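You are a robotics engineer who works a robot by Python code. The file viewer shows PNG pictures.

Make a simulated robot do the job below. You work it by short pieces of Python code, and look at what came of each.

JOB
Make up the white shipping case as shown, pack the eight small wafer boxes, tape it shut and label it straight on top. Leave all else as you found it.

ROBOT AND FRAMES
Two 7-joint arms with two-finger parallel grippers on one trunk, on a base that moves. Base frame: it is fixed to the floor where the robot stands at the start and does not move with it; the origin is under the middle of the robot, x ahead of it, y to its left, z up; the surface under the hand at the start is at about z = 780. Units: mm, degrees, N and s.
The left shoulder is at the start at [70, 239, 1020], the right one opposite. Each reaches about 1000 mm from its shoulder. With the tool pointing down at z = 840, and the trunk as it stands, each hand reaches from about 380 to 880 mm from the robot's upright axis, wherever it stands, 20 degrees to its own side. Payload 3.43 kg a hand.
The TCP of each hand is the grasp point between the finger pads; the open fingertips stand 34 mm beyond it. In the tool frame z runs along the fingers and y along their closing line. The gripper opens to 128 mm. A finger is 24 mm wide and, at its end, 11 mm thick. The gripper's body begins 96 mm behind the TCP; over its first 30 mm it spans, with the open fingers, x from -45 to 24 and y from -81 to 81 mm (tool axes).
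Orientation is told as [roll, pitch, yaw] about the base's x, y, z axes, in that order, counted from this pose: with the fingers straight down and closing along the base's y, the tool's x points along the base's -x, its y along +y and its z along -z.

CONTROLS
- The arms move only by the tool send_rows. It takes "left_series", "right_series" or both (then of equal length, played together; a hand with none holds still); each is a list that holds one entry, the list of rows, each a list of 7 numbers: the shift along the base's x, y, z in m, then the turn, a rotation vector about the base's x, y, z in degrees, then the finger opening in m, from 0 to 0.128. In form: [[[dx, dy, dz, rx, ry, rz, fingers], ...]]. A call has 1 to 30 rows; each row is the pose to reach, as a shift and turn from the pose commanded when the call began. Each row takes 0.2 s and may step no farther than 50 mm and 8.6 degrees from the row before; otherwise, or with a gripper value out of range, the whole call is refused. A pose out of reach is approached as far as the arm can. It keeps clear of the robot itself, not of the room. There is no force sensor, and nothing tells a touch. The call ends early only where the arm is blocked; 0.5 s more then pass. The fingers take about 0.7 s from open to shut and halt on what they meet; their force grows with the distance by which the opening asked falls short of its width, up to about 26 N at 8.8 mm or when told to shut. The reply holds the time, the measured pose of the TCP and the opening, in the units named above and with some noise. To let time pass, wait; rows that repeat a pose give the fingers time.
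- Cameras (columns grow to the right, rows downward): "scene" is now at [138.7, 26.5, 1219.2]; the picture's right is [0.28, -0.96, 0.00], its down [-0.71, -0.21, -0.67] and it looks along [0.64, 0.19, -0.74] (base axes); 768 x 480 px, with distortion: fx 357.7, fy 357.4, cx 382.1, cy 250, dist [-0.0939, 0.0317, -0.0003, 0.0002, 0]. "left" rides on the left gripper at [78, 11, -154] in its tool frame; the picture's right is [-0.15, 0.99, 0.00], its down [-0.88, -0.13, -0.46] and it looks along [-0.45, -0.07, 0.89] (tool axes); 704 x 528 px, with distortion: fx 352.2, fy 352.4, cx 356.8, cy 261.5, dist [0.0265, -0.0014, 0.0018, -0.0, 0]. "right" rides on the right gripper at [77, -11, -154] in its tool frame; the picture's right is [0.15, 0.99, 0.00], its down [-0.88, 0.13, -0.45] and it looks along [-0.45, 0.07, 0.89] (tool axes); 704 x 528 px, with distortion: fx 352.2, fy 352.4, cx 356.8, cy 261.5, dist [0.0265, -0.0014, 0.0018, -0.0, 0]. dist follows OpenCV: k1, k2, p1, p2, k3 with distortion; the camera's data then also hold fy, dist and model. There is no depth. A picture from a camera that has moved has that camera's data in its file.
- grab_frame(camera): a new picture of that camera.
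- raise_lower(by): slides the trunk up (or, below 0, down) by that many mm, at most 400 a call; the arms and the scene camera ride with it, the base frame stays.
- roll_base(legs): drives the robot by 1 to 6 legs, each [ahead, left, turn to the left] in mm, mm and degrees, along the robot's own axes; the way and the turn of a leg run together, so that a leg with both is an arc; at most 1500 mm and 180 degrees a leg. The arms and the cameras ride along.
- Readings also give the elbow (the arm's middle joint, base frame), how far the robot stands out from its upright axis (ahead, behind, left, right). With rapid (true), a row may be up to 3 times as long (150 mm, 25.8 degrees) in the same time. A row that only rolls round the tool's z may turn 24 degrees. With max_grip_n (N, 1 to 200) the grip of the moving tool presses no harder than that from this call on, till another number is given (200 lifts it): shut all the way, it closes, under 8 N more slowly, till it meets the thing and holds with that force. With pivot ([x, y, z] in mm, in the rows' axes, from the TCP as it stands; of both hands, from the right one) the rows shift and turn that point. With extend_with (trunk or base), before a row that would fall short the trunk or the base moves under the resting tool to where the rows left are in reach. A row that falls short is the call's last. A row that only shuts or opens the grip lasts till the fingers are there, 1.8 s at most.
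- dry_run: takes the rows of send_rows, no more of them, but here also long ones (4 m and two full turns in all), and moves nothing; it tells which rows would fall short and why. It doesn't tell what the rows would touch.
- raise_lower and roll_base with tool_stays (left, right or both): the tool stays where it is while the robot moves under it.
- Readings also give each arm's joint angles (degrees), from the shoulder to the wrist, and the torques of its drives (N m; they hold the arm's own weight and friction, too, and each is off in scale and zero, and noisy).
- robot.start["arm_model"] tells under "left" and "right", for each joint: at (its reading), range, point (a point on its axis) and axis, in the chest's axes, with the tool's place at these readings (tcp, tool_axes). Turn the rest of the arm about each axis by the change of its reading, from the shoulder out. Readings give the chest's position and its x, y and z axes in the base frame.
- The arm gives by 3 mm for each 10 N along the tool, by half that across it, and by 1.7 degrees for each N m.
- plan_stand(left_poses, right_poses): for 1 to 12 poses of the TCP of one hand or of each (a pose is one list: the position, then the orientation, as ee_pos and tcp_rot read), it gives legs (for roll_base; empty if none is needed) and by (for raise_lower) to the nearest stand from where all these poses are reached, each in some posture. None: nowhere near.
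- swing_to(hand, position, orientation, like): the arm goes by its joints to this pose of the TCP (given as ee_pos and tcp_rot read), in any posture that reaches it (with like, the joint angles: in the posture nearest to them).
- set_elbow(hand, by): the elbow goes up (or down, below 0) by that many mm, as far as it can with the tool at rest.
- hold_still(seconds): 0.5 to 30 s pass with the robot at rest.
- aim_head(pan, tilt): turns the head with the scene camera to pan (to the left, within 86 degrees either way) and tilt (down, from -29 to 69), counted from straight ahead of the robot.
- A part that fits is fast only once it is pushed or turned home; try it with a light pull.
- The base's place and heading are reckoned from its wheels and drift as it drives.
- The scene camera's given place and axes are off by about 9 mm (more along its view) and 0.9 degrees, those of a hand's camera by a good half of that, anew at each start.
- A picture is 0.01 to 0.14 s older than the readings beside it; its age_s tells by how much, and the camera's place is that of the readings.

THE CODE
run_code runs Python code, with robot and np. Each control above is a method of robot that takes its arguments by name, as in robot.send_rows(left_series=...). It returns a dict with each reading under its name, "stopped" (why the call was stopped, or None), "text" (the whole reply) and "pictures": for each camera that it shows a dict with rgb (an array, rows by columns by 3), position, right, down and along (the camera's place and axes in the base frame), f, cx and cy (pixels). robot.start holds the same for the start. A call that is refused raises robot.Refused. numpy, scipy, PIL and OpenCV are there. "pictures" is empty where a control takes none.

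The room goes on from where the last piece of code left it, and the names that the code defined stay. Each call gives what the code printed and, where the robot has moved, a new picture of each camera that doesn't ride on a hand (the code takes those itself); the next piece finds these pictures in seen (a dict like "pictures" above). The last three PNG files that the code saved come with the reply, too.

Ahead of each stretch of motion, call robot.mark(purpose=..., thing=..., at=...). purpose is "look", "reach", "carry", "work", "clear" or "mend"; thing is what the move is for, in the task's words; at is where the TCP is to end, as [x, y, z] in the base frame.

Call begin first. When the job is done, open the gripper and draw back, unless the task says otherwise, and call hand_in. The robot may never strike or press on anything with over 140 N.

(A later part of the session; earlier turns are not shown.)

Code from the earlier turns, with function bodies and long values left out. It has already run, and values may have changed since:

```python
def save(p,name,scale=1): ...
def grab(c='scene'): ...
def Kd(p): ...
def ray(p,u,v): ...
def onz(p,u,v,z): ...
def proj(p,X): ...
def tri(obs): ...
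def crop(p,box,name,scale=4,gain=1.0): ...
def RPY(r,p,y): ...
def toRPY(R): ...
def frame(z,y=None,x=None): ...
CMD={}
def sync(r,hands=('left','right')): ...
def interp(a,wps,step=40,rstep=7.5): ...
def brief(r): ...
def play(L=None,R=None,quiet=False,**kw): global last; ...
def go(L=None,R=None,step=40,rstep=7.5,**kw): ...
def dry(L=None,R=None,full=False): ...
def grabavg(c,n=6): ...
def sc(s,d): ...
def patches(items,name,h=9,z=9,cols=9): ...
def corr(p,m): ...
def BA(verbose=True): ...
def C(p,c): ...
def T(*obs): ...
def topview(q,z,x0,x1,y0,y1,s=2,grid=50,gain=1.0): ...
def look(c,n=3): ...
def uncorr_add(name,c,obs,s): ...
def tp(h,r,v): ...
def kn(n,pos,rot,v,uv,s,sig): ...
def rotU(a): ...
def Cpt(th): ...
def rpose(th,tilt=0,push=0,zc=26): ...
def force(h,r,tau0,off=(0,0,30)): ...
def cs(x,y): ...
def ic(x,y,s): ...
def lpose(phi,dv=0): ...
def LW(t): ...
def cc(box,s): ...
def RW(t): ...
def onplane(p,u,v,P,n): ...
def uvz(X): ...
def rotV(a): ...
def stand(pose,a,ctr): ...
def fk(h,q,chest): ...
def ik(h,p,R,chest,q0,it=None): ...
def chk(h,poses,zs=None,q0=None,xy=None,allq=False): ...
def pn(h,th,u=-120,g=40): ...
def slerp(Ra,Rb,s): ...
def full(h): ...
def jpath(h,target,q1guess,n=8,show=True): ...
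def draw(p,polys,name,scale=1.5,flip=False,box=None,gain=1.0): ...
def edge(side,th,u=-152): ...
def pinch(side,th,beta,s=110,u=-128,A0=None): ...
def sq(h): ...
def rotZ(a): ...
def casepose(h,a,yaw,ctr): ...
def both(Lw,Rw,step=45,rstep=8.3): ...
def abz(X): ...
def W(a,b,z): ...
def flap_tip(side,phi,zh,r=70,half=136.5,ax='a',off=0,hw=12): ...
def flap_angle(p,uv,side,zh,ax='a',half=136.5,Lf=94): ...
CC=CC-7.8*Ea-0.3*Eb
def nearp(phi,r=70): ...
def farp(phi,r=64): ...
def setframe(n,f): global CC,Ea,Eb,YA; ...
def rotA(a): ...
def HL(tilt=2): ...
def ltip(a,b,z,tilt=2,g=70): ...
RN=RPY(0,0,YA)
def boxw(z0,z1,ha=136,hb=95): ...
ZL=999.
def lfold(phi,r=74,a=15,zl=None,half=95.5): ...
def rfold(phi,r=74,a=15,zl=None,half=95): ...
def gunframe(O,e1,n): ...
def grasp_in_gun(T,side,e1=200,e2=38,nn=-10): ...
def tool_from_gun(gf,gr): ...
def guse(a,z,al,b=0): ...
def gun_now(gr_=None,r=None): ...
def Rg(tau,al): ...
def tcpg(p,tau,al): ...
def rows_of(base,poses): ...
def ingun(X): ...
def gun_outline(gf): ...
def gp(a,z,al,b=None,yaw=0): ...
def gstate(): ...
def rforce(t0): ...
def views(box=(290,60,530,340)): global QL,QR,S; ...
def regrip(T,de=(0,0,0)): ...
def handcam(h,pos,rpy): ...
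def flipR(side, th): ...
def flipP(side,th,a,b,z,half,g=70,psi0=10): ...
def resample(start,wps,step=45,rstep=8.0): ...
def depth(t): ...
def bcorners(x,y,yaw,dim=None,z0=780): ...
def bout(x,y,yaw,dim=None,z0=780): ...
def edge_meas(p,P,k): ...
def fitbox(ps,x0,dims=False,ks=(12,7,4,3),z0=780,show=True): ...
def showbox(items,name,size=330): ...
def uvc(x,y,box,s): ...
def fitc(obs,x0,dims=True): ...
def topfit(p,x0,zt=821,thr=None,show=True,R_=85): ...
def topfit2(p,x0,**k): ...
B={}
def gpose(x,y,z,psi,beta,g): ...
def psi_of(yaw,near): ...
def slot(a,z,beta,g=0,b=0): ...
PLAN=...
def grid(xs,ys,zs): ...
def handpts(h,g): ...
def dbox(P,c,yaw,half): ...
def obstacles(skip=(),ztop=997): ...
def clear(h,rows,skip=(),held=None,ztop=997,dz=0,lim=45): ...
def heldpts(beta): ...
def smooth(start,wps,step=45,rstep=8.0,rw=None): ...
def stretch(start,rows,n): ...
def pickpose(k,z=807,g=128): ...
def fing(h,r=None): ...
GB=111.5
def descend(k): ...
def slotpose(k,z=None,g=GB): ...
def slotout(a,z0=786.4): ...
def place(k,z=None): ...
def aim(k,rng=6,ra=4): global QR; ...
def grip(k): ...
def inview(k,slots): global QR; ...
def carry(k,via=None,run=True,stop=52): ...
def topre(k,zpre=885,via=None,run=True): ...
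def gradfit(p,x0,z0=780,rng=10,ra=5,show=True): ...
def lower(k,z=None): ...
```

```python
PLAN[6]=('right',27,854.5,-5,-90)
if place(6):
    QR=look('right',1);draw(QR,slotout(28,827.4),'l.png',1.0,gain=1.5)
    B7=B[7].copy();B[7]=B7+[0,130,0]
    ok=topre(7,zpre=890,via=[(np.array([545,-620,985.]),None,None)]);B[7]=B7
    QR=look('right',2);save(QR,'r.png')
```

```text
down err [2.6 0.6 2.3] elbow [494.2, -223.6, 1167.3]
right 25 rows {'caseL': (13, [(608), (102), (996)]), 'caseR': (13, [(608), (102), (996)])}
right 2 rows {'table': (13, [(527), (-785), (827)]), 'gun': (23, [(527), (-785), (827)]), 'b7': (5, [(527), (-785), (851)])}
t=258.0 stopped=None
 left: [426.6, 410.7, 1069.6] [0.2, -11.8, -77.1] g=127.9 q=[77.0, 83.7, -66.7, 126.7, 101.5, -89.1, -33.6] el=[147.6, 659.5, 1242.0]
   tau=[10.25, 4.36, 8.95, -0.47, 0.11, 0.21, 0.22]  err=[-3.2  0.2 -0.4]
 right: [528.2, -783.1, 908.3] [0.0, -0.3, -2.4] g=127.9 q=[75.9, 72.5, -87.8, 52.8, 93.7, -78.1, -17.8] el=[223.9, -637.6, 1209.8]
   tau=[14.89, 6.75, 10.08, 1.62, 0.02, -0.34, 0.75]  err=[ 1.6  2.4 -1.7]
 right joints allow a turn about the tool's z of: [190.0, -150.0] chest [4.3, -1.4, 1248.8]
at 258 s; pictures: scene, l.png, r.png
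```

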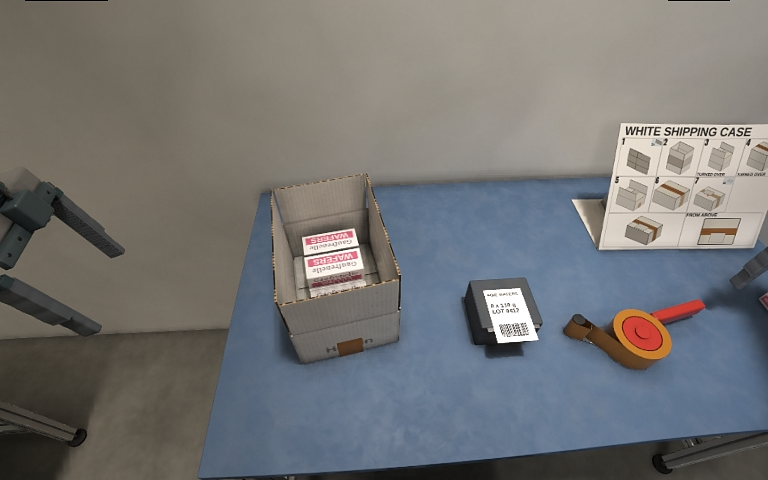

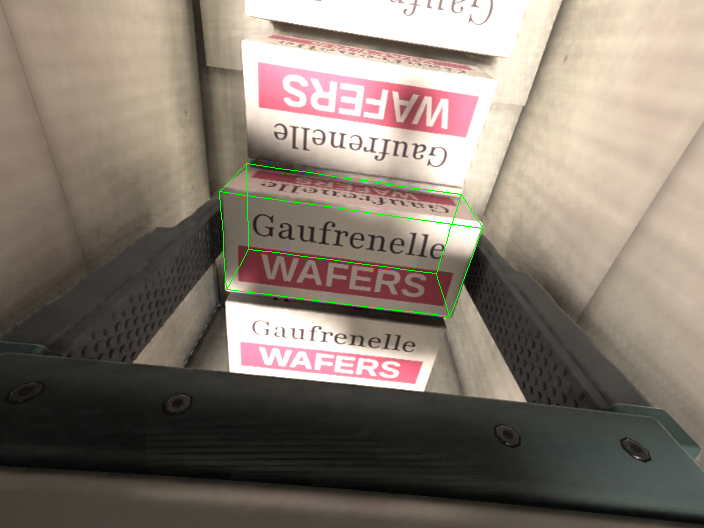

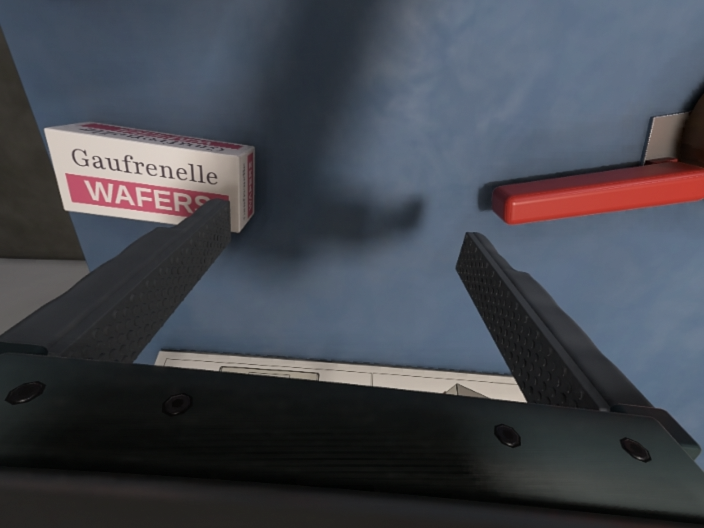

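```python
ref7=gradfit(QR,B[7],rng=6,ra=3);Sref=look('scene',4)
robot.mark(purpose='reach',thing='small wafer box',at=list(np.round(pickpose(7)[0])))
r=robot.roll_base(legs=[[0,-130,0]]);last=r;sync(r);brief(r);print([l for l in r['text'].split('\n') if l.startswith('robot')])
B[7]=ref7;aim(7,rng=8,ra=3)
S=look('scene',4);draw(S,boxw(780,902,137,97)+boxw(997,997,135.5,95.3)[:1],'s.png',3,box=(130,130,430,400))
```

```text
gradfit [ 525.9 -916.9   87.6] free dims [ 526.  -917.    87.5  118.1   53.9]
t=260.1 stopped=None
 left: [426.3, 281.3, 1068.3] [0.2, -11.8, -77.0] g=127.9 q=[77.0, 83.7, -66.7, 126.7, 101.4, -89.1, -33.5] el=[145.1, 533.2, 1247.1]
   tau=[9.78, 5.07, 8.85, -0.7, 0.19, 0.29, 0.18]  err=[0. 0. 0.]
 right: [530.7, -913.2, 909.2] [-0.1, -0.2, -2.2] g=127.9 q=[75.9, 72.6, -87.8, 53.0, 93.6, -78.1, -17.7] el=[226.7, -767.2, 1215.6]
   tau=[15.24, 8.24, 9.08, 1.45, 0.04, -0.44, 0.73]  err=[0. 0. 0.]
  chest [4.4, -131.5, 1248.9]
['robot x, y, heading: [-1.4, -133.2, 0.2]']
gradfit [ 526.9 -920.7   87.6] free dims [ 526.9 -920.7   87.5  117.5   54. ]
was [ 525.9 -916.9   87.6]
at 260 s; pictures: scene, r.png, s.png
```

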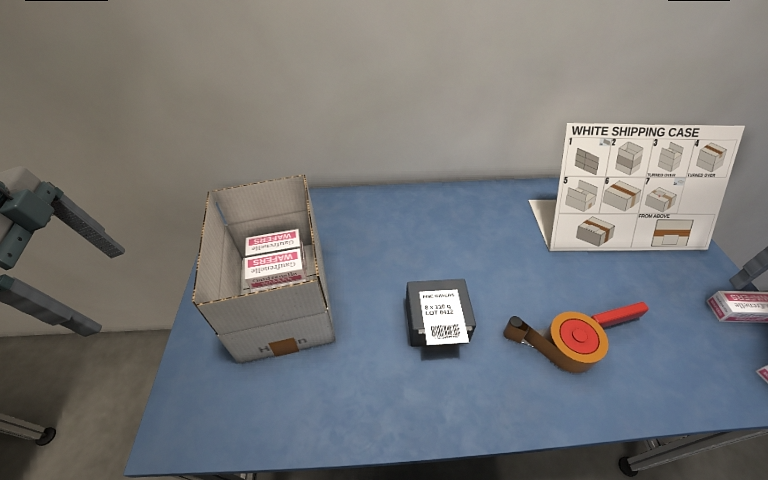

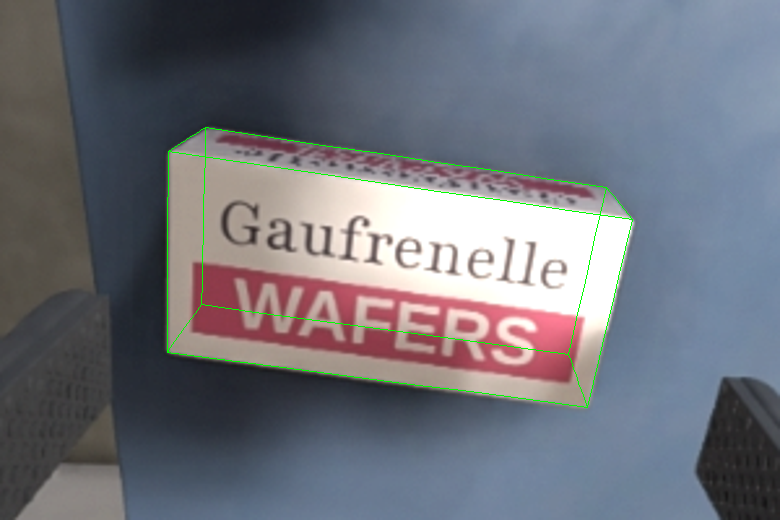

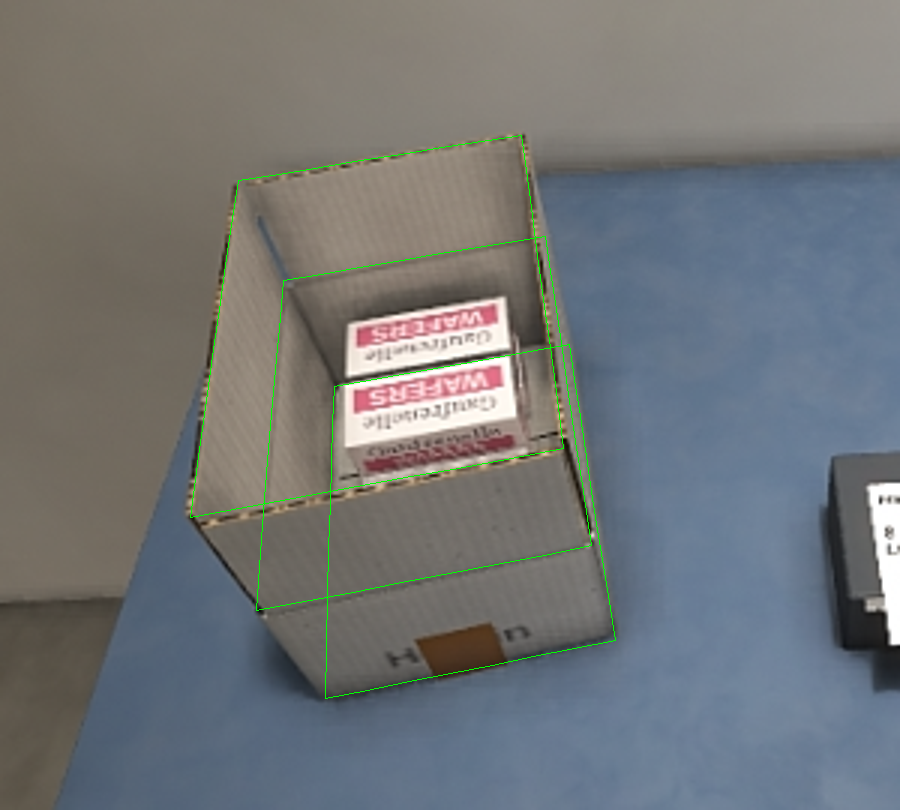

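```python
CC=CC+np.array([0,-1.5,0]);PLAN[7]=('right',-34,854.5,0,0)
if grip(7):
    carry(7,via=[(np.array([520,-830,975.]),None,None)]);inview(7,[(28,827.4),(-91,786.4),(87,827.4),(-34,827.4+52)])
```

```text
grip 116.8 err [-0.5  1.  -1.5]
right 29 rows {'caseL': (18, [(550), (88), (991)]), 'caseR': (18, [(550), (88), (991)])}
t=268.6 stopped=None
 left: [427.0, 282.5, 1066.6] [0.2, -11.9, -77.0] g=127.9 q=[77.0, 83.6, -66.9, 127.1, 101.2, -88.9, -33.1] el=[146.5, 532.7, 1246.4]
   tau=[10.24, 4.99, 8.88, -0.52, 0.15, 0.24, 0.17]  err=[ 0.7  1.2 -1.7]
 right: [551.2, 87.8, 925.7] [0.1, 0.0, 12.8] g=116.7 q=[82.4, -12.5, -93.8, 70.6, 83.5, -85.2, 70.9] el=[478.2, -245.1, 1195.7]
   tau=[25.18, -0.77, 11.01, 2.9, 0.15, -0.36, 0.7]  err=[ 1.2  0.2 -0.8]
 right joints allow a turn about the tool's z of: [100.0, -240.0] chest [4.2, -128.9, 1251.5]
at 269 s; pictures: scene, r.png
```

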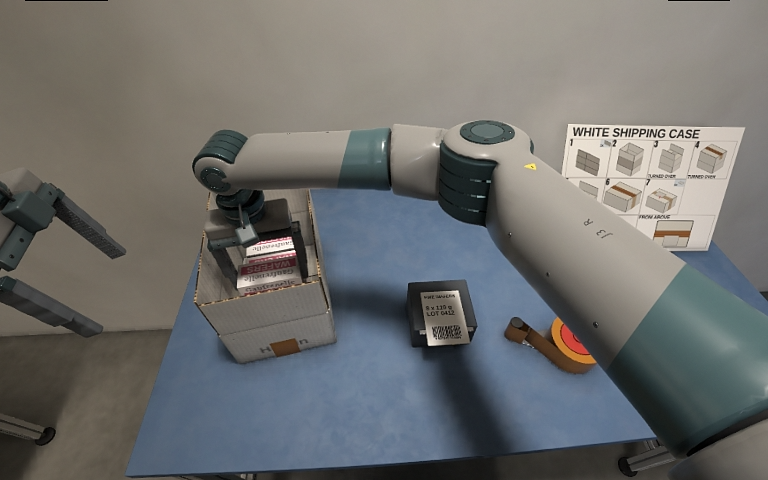

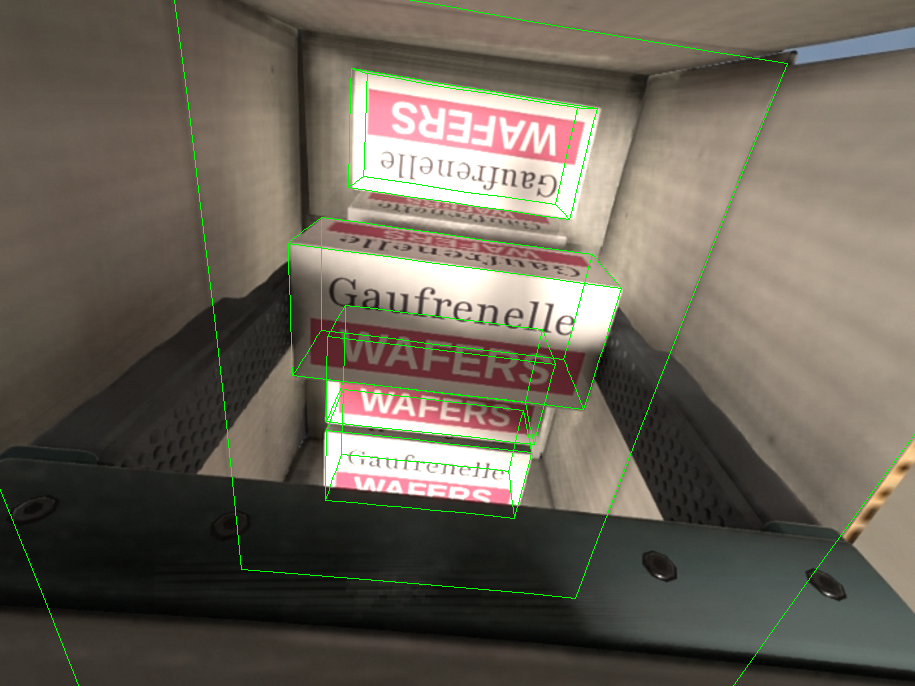

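```python
B[8]=B[8]+[0,-4,0];PLAN[7]=('right',-33.5,855,0,0)
if place(7):
    QR=look('right',1);draw(QR,slotout(-32,827.4),'l.png',1.0,gain=1.5)
    if topre(8,via=[(np.array([430,-760,985.]),None,None)]): aim(8,rng=8,ra=4)
```

```text
down err [-0.2  0.6  1. ] elbow [473.4, -240.2, 1164.0]
right 28 rows {'caseL': (13, [(551), (88), (985)]), 'caseR': (13, [(551), (88), (985)]), 'caseN': (13, [(551), (88), (875)])}
right 2 rows {'table': (11, [(386), (-923), (827)]), 'b8': (5, [(386), (-923), (838)])}
t=277.0 stopped=None
 left: [426.0, 281.2, 1068.3] [0.2, -11.8, -77.0] g=127.9 q=[77.5, 83.6, -67.2, 126.6, 101.5, -89.1, -33.6] el=[147.6, 531.6, 1243.6]
   tau=[10.41, 4.17, 9.01, -0.58, 0.13, 0.2, 0.22]  err=[-0.3 -0.1  0. ]
 right: [386.1, -923.7, 903.6] [0.2, 12.1, 15.4] g=127.9 q=[69.4, 86.7, -86.6, 72.3, 88.4, -83.7, -29.1] el=[125.4, -796.3, 1229.1]
   tau=[8.53, 11.48, 10.01, 1.2, -0.01, -0.67, 0.8]  err=[ 0.1 -0.9 -1. ]
 right joints allow a turn about the tool's z of: [200.0, -140.0] chest [3.7, -132.5, 1248.8]
gradfit [ 380.2 -924.   105.6] free dims [ 380.1 -924.   105.3  117.1   54.1]
was [ 382.  -923.9  105.5]
at 277 s; pictures: scene, l.png, r.png
```

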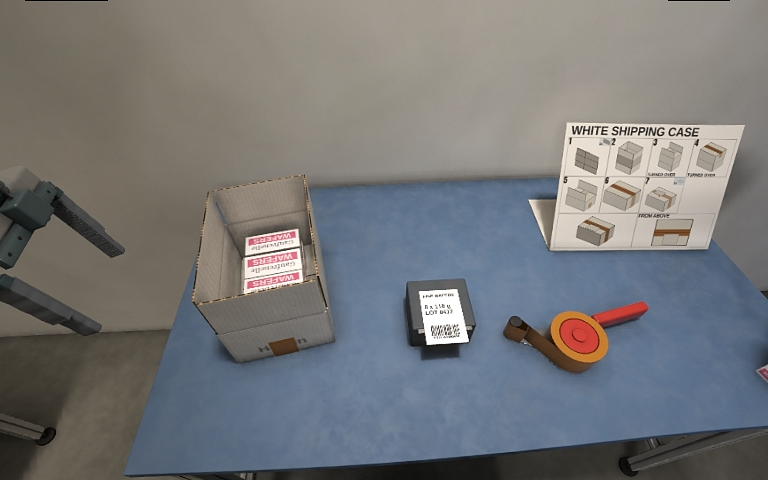

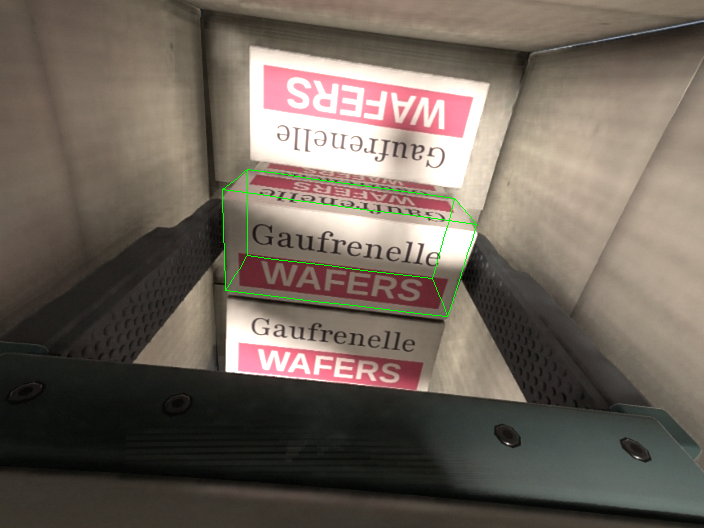

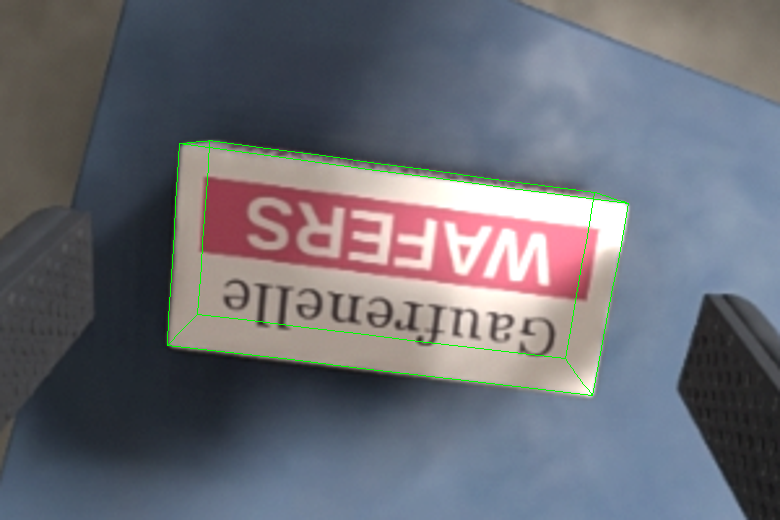

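```python
if grip(8):
    robot.mark(purpose='carry',thing='small wafer box',at=list(np.round(slotpose(8)[0])))
    p0=CMD['right'];play(None,smooth(p0,[(p0[0]+[0,0,45],p0[1],None),(p0[0]+[15,50,115],p0[1],None)]),quiet=True)
    r=robot.roll_base(legs=[[0,131,0]]);last=r;sync(r);brief(r);print([l for l in r['text'].split('\n') if l.startswith('robot')])
    CC=CC+np.array([0,1.5,0])
    S=look('scene',4);draw(S,boxw(780,902,137,97)+boxw(997,997,135.5,95.3)[:1],'s.png',3,box=(200,130,500,400));draw(Sref,boxw(780,902,137,97)+boxw(997,997,135.5,95.3)[:1],'l.png',3,box=(200,130,500,400))
```

```text
grip 116.7 err [ 1.2  1.4 -2.1]
t=281.7 stopped=None
 left: [425.9, 417.8, 1068.7] [0.2, -11.9, -77.0] g=127.9 q=[77.1, 83.7, -67.5, 126.7, 101.1, -88.6, -33.7] el=[147.3, 668.7, 1248.9]
   tau=[10.23, 4.27, 9.19, -0.28, 0.21, 0.29, 0.2]  err=[0. 0. 0.]
 right: [397.5, -736.1, 939.1] [0.2, 12.1, 15.4] g=116.7 q=[70.9, 87.9, -82.9, 82.9, 86.8, -89.3, -20.0] el=[118.2, -661.2, 1241.6]
   tau=[9.46, 10.03, 10.9, 1.1, -0.05, -0.62, 0.67]  err=[0. 0. 0.]
  chest [1.6, 4.5, 1251.7]
['robot x, y, heading: [0.5, 6.1, 0.3]']
at 282 s; pictures: scene, s.png, l.png
```

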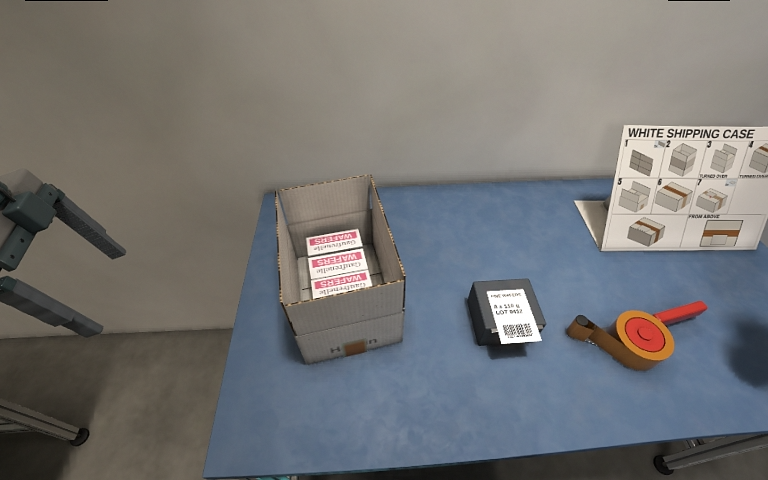

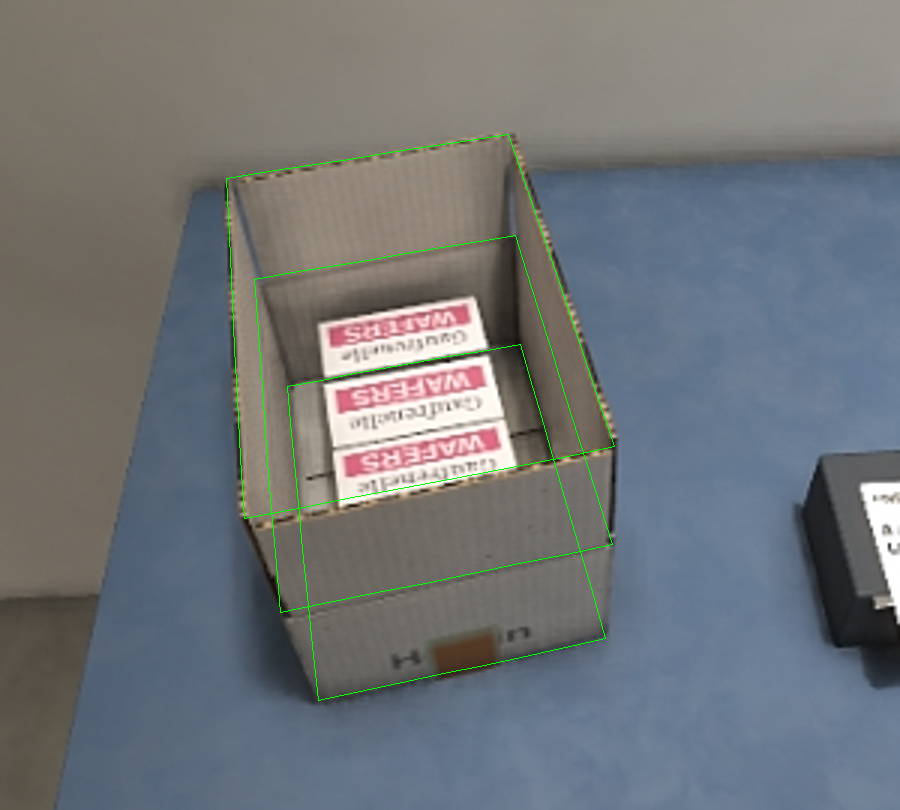

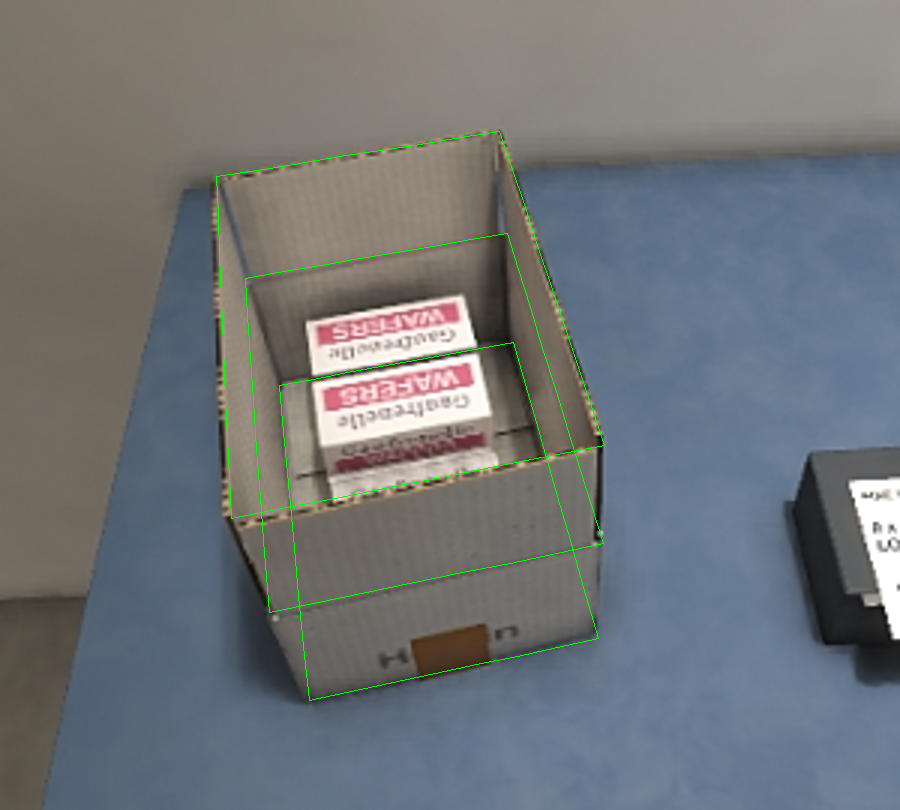

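```python
CC=CC+np.array([0,-1.5,0])
S1=look('scene',1);crop(S1,(315,315,395,375),'s.png',10,1.3);crop(S,(315,315,395,375),'l.png',10,1.3)
```

```text
at 282 s; pictures: s.png, l.png
```

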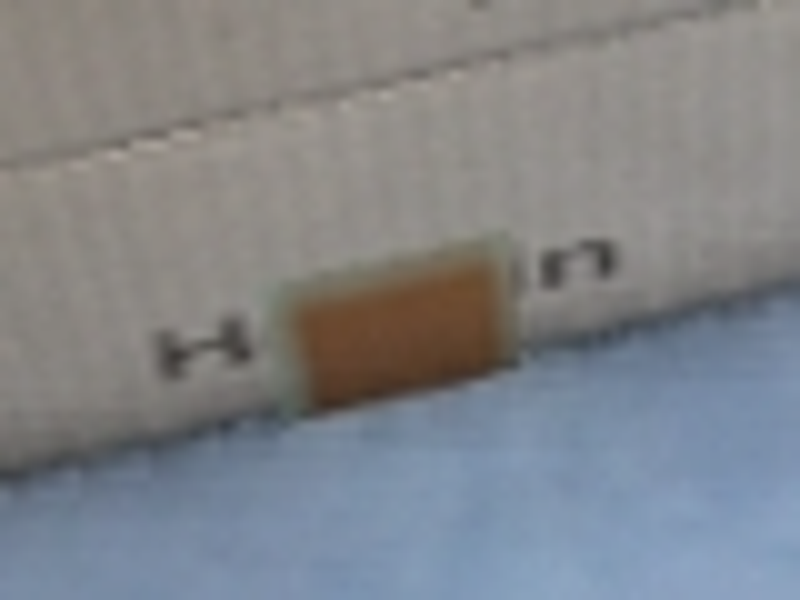

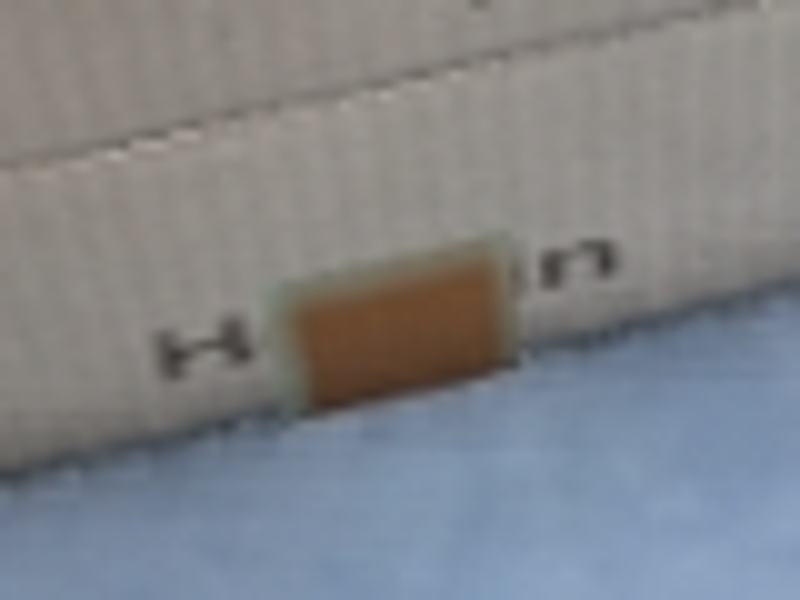

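```python
p0=CMD['right'];t=slotpose(8,1046);e=slotpose(8,855+52);d=p0[0]-t[0];d[2]=0;u=d/np.linalg.norm(d)
rows=smooth(p0,[(np.array([425,-520,1010.]),None,None),(np.r_[(t[0]+u*185)[:2],1080],None,None),(np.r_[(t[0]+u*50)[:2],1090],None,None),t,(np.r_[t[0][:2],(t[0][2]+e[0][2])/2],t[1],None),e])
clear('right',rows,held=heldpts(12),lim=40);clear('right',[e,slotpose(8)],held=heldpts(12),dz=1)
tx=robot.dry_run(right_series=[rows_of(CMD['right'],rows)])['text'];print(tx)
if 'every' in tx:
    play(None,rows);inview(8,[(28,827.4),(-31,827.4),(-92,827.4+52)])
```

```text
right 22 rows {'caseL': (18, [(498), (76), (993)]), 'caseR': (18, [(498), (76), (993)]), 'caseN': (13, [(498), (76), (1037)])}
right 2 rows {'caseL': (13, [(498), (76), (875)]), 'caseR': (13, [(498), (76), (875)]), 'caseN': (13, [(498), (76), (927)])}
every row is in reach
t=287.2 stopped=None
 left: [426.2, 418.1, 1068.5] [0.2, -11.9, -77.1] g=127.9 q=[78.3, 83.7, -68.0, 127.0, 101.5, -89.0, -33.3] el=[148.2, 667.1, 1246.3]
   tau=[10.13, 3.88, 9.0, -0.16, 0.14, 0.19, 0.23]  err=[ 0.3  0.3 -0.2]
 right: [496.4, 75.7, 927.1] [0.0, 11.9, 12.9] g=116.7 q=[82.2, 6.3, -93.8, 93.6, 93.2, -88.9, 74.4] el=[493.7, -252.2, 1189.9]
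   tau=[24.78, 0.22, 11.92, 2.67, 0.3, -0.49, 0.8]  err=[-1.1 -0.   0.5]
 right joints allow a turn about the tool's z of: [100.0, -240.0] chest [1.5, 6.6, 1248.5]
at 287 s; pictures: scene, r.png
```

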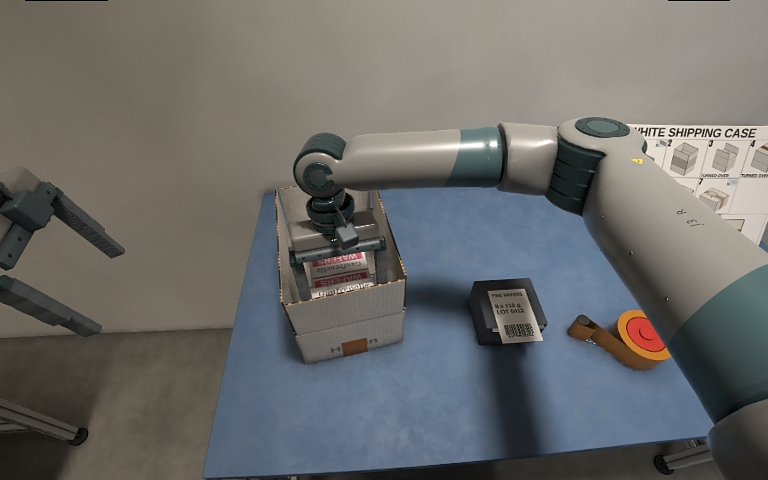

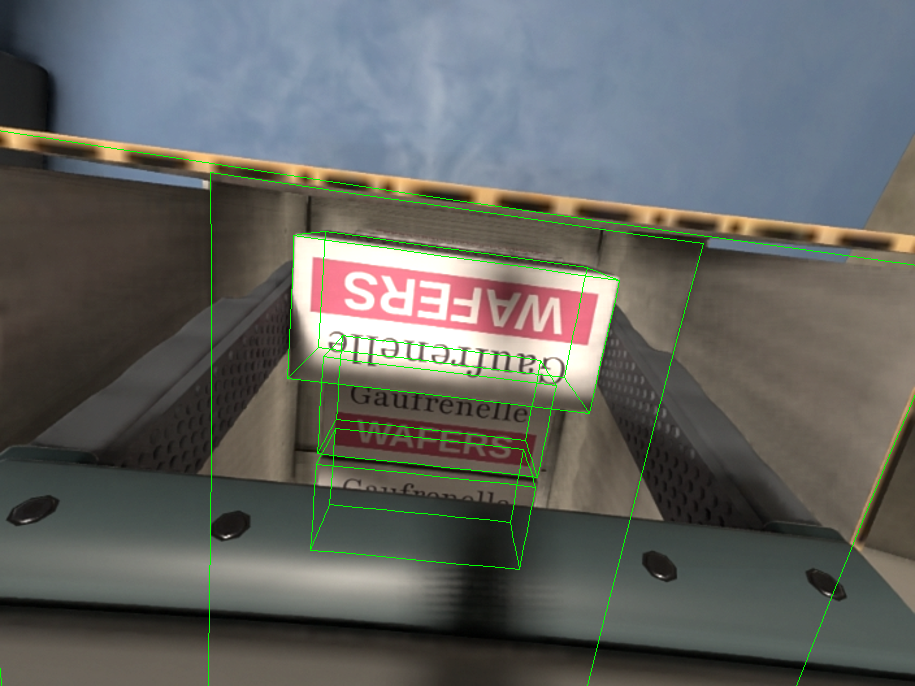

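```python
place(8)
QR=look('right',1);draw(QR,slotout(-92,827.4),'r.png',1.0,gain=1.4)
ZH=897.
RLs=RPY(0,-12,YA-90);RRs=RPY(0,-12,YA+90)
def vt(R,a,b,z,g): return (W(a,b,z)-R.apply([12,0,34]),R,g)     # lowest fingertip edge at (a,b,z)
def farL(phi,r=70):
    P=abz(flap_tip(1,phi,ZH,r,135.5,'a',0,11));return vt(RLs,P[0],54,P[2],0)
def nearR(phi,r=71):
    f=np.radians(phi)
    if phi<=90: return vt(RRs,-135.5+r*np.sin(f)-1.6*np.cos(f)+64,-54,ZH+r*np.cos(f)+1.6*np.sin(f),128)
    return vt(RRs,0,-54,ZH+1.6+60*np.cos(f),128)
p0=CMD['right'];sR=nearR(-11)
Rrows=smooth(p0,[(np.r_[p0[0][:2],960],p0[1],None),(np.r_[p0[0][:2],1040],p0[1],None),(W(-88,-20,1062),None,None),(np.r_[sR[0][:2],1056],RRs,None),sR]);clear('right',Rrows)
sL=farL(-12);print(abz(sL[0]),abz(sR[0]))
Lrows=smooth(CMD['left'],[(W(150,215,1035),None,0),(W(178,110,1005),None,None),sL]);clear('left',Lrows)
n=len(Rrows);Lrows=[list(CMD['left'])]*(n-len(Lrows)-2)+stretch(CMD['left'],Lrows,len(Lrows)+2)
def handgap(Lr,Rr):
    from scipy.spatial import cKDTree
    return [round(float(cKDTree(l[0]+l[1].apply(handpts('left',l[2]))).query(r_[0]+r_[1].apply(handpts('right',r_[2])))[0].min())) for l,r_ in zip(Lr,Rr)]
print(handgap(Lrows,Rrows))
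FL=[list(farL(p)) for p in (0,15,30,45,60,75,88,96,97,97)];FR=[list(nearR(p)) for p in (-6,0,8,20,35,50,65,80,90,97)]
print(handgap(FL,FR),[np.round(abz(x[0])) for x in (FL[-1],FR[-1])])
print(robot.dry_run(left_series=[rows_of(CMD['left'],(Lrows+FL)[-30:])],right_series=[rows_of(CMD['right'],(Rrows+FR)[-30:])])['text'])
print(toRPY(RN),ZL)
```

```text
down err [-2.1 -2.  -1.8] elbow [488.6, -249.5, 1160.5]
right 17 rows {'caseL': (13, [(498), (76), (994)]), 'caseR': (13, [(498), (76), (994)]), 'caseN': (11, [(510), (28), (1033)])}
[ 162.72   49.33 1001.35] [ -86.62  -49.33 1002.14]
left 11 rows {'caseL': (16, [(732), (210), (1003)]), 'caseF': (9, [(731), (179), (1001)])}
[250, 250, 245, 243, 231, 220, 209, 205, 209, 222, 235, 233, 214, 189, 163, 132, 101]
[84, 65, 53, 52, 55, 55, 56, 54, 51, 51] [array([ 64.,  49., 927.]), array([ -0., -49., 927.])]
every row is in reach
[ 0.    0.   12.07] 999.0
at 289 s; pictures: scene, r.png
```

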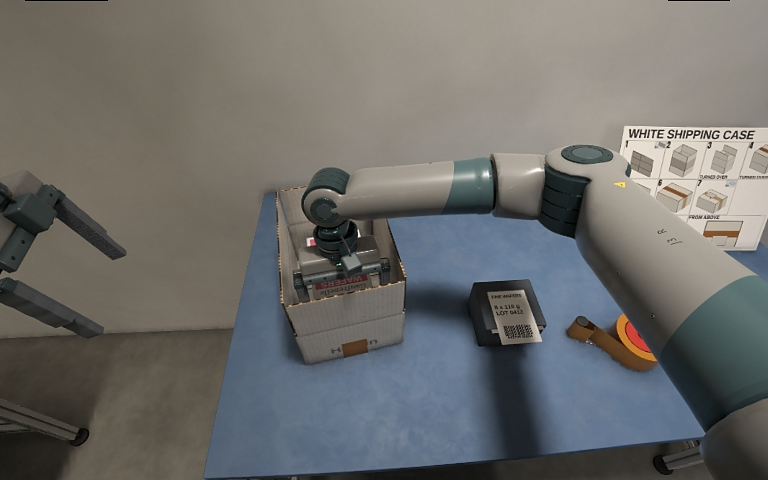

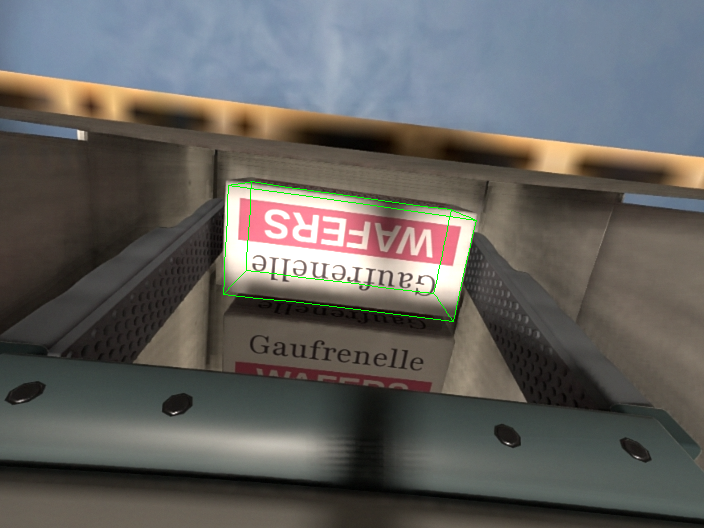

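```python
robot.mark(purpose='reach',thing='short flaps of the white shipping case',at=list(np.round(sR[0])))
play(Lrows,Rrows)
S=look('scene',3);QL=look('left',2);QR=look('right',2);ol=boxw(897,997,135.5,95.3)
draw(QL,ol,'l.png',1.2,gain=1.2);draw(QR,ol,'r.png',1.2,gain=1.2)
```

```text
t=292.8 stopped=None
 left: [730.5, 179.0, 1000.9] [-0.1, -12.0, -77.4] g=0.0 q=[80.1, 30.3, -74.1, 75.7, 85.4, -88.3, -33.6] el=[450.5, 433.5, 1194.0]
   tau=[27.8, 1.66, 9.86, 1.89, 0.2, 0.26, 0.21]  err=[-0.4 -0.3 -0.5]
 right: [509.1, 28.1, 1002.1] [0.1, -12.2, 102.9] g=127.9 q=[82.1, 20.6, -82.6, 110.9, 87.3, -85.2, -13.2] el=[477.1, -356.3, 1199.0]
   tau=[23.47, 0.99, 11.42, 2.19, -0.03, -0.24, 0.72]  err=[-0.5  0.2 -0. ]
 left joints allow a turn about the tool's z of: [130.0, -210.0] | right joints allow a turn about the tool's z of: [190.0, -150.0] chest [4.7, 4.1, 1249.5]
at 293 s; pictures: scene, l.png, r.png
```

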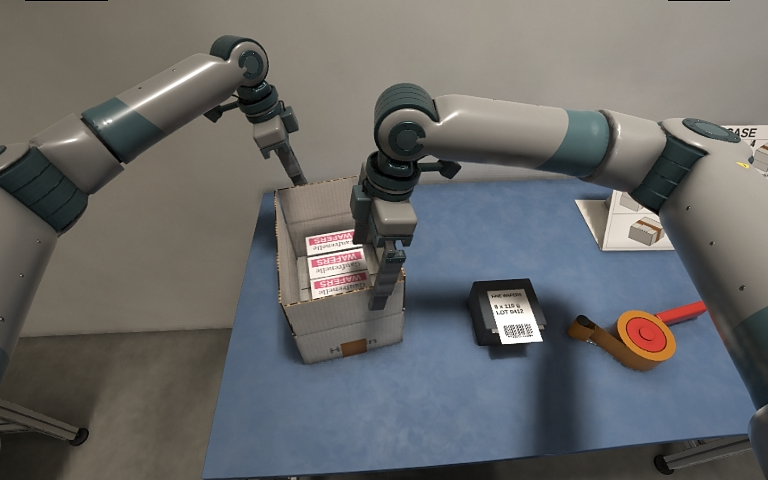

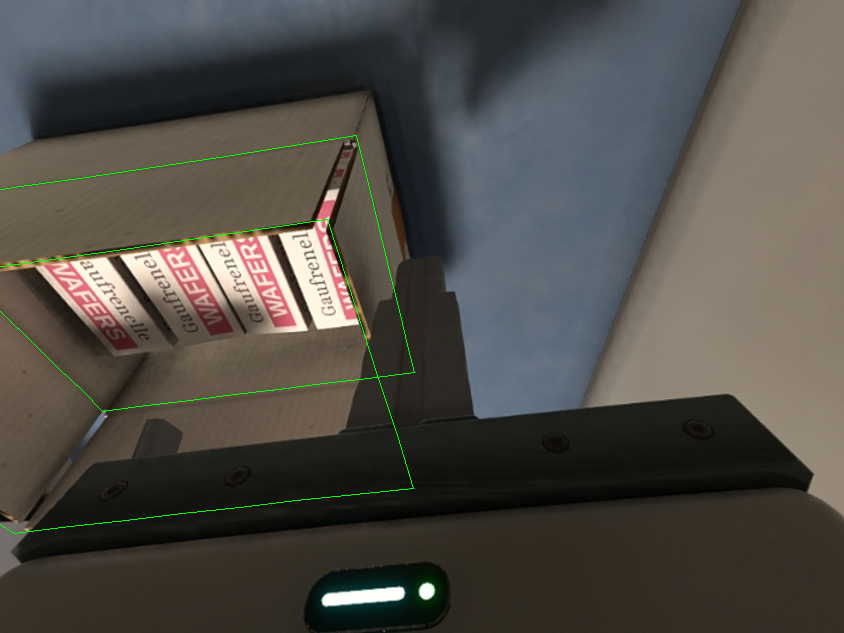

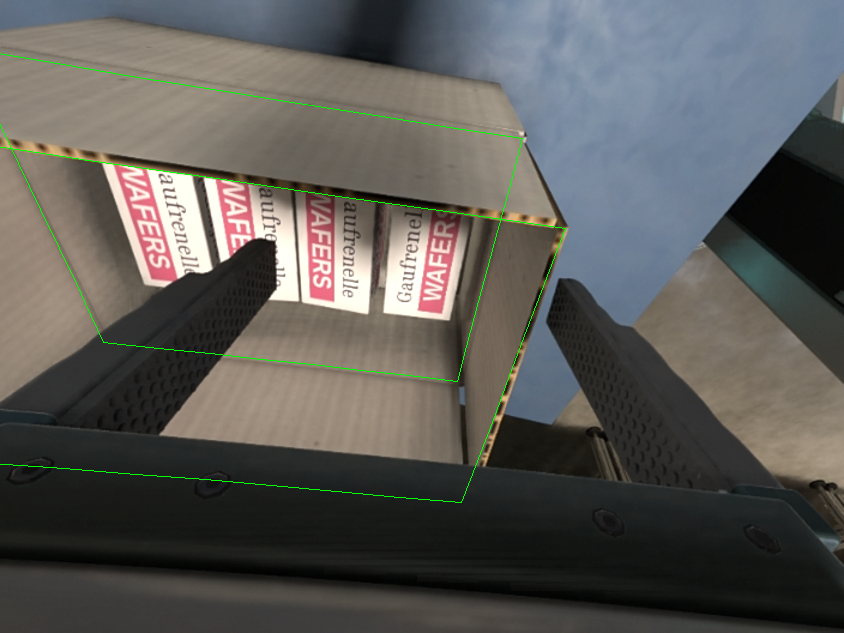

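```python
robot.mark(purpose='work',thing='short flaps of the white shipping case',at=list(np.round(FR[-1][0])))
play(FL,FR)
S=look('scene',3);QL=look('left',2);QR=look('right',2);ol=boxw(897,997,135.5,95.3)
draw(S,ol[:1],'s.png',3,box=(200,130,500,400));draw(QL,ol,'l.png',1.2,gain=1.3);draw(QR,ol,'r.png',1.2,gain=1.3)
```

```text
t=295.3 stopped=None
 left: [635.9, 157.9, 927.2] [0.3, -12.0, -77.4] g=0.0 q=[71.8, 36.7, -76.7, 97.3, 79.3, -82.4, -19.2] el=[415.2, 474.2, 1145.1]
   tau=[21.03, 2.05, 7.74, 2.28, 0.81, -0.28, 0.24]  err=[1.  0.4 0.4]
 right: [592.8, 46.7, 927.9] [0.8, -12.2, 102.5] g=127.9 q=[76.8, 15.4, -84.7, 90.5, 83.5, -81.4, -28.6] el=[483.0, -317.6, 1154.7]
   tau=[24.42, 0.46, 11.0, 1.59, -0.85, -0.02, 0.57]  err=[-1.3 -0.4  0.9]
 left joints allow a turn about the tool's z of: [150.0, -200.0] | right joints allow a turn about the tool's z of: [200.0, -140.0] chest [4.3, 3.5, 1251.2]
at 295 s; pictures: scene, s.png, l.png, r.png
```

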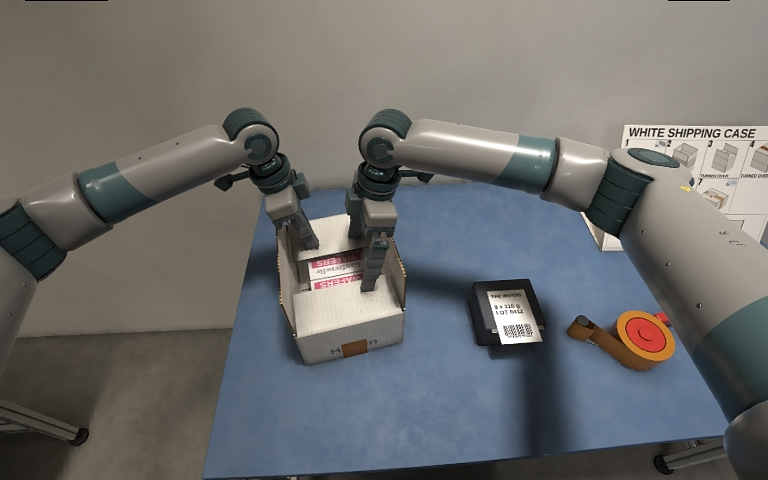

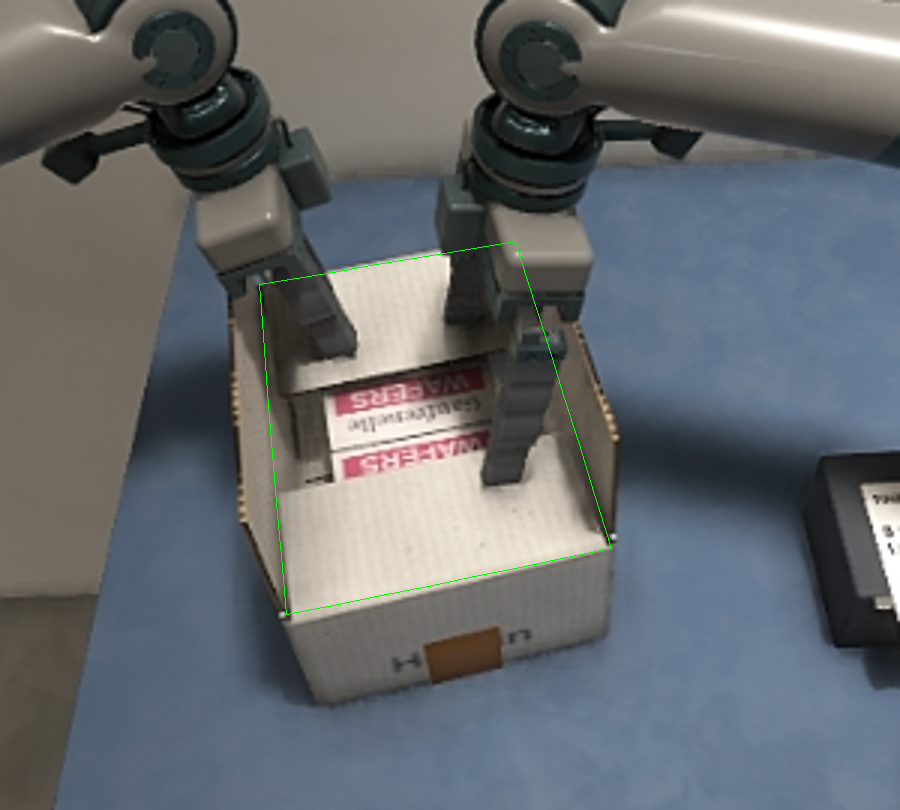

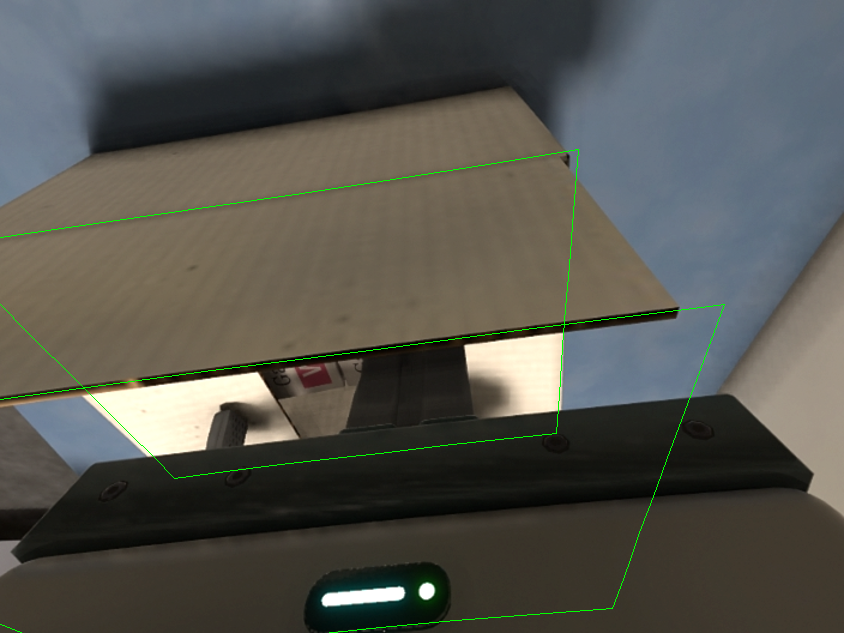

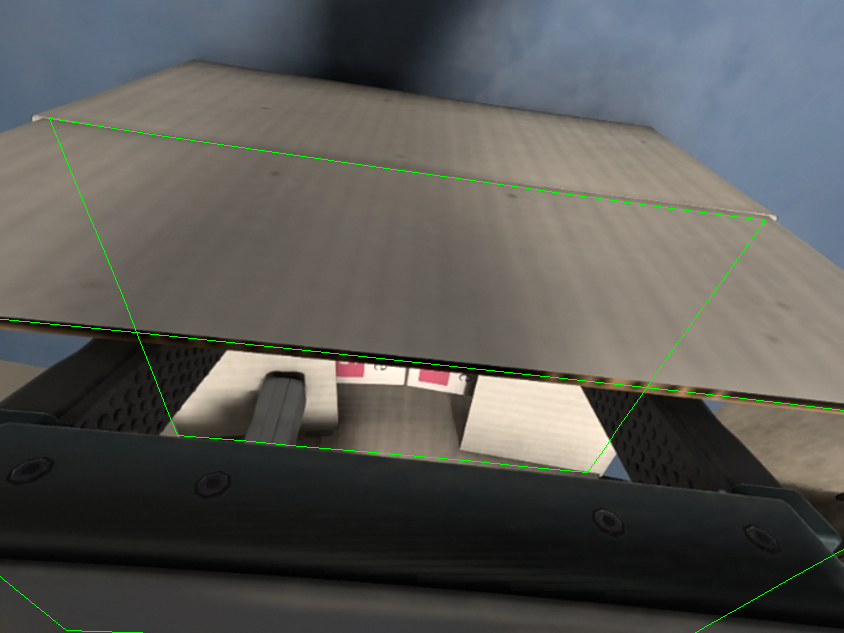

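```python
robot.mark(purpose='reach',thing='left long flap of the white shipping case',at=list(np.round(lfold(-12,zl=902)[0])))
keepR=list(CMD['right'])
r=robot.raise_lower(by=86,tool_stays='right');last=r;sync(r);brief(r);print(np.array(r['right_ee_pos'])-keepR[0])
ZL=902.
p0=CMD['left'];sL=lfold(-12,a=10)
Lrows=smooth(p0,[(p0[0]+[0,0,36],p0[1],None),(W(50,110,1056),None,None),(W(25,165,1025),None,None),sL]);clear('left',Lrows)
FL=[list(lfold(p,a=10)) for p in (0,15,30,45,60,75,85,90)];print(handgap(Lrows+FL,[CMD['right']]*99))
print(robot.dry_run(left_series=[rows_of(CMD['left'],Lrows+FL)])['text'])
```

```text
t=297.2 stopped=None
 left: [634.7, 157.5, 1011.2] [-0.1, -12.0, -77.4] g=0.0 q=[71.8, 36.6, -77.1, 97.1, 79.6, -82.1, -19.2] el=[414.3, 474.5, 1231.3]
   tau=[24.37, 2.87, 9.73, 2.49, 0.0, 0.3, 0.23]  err=[0. 0. 0.]
 right: [592.7, 47.1, 929.2] [0.3, -12.1, 102.7] g=127.7 q=[71.0, 14.6, -88.8, 86.3, 78.2, -74.8, -31.5] el=[470.9, -313.1, 1202.6]
   tau=[23.63, 0.01, 9.66, 2.72, -0.67, -0.24, 0.73]  err=[0. 0. 0.]
  chest [5.2, 4.3, 1338.1]
[-1.4   0.03  2.16]
left 24 rows {'caseL': (15, [(561), (240), (987)])}
[58, 58, 60, 65, 71, 78, 85, 92, 97, 103, 108, 113, 119, 125, 130, 135, 138, 141, 142, 143, 143, 142, 141, 141, 126, 108, 94, 85, 70, 59, 54, 52]
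Traceback (most recent call last):
  File "code134", line 8, in <module>
    print(robot.dry_run(left_series=[rows_of(CMD['left'],Lrows+FL)])['text'])
          ~~~~~~~~~~~~~^^^^^^^^^^^^^^^^^^^^^^^^^^^^^^^^^^^^^^^^^^^^^
Refused: the rows must be a list of 1 to 30 entries
at 297 s; pictures: scene
```

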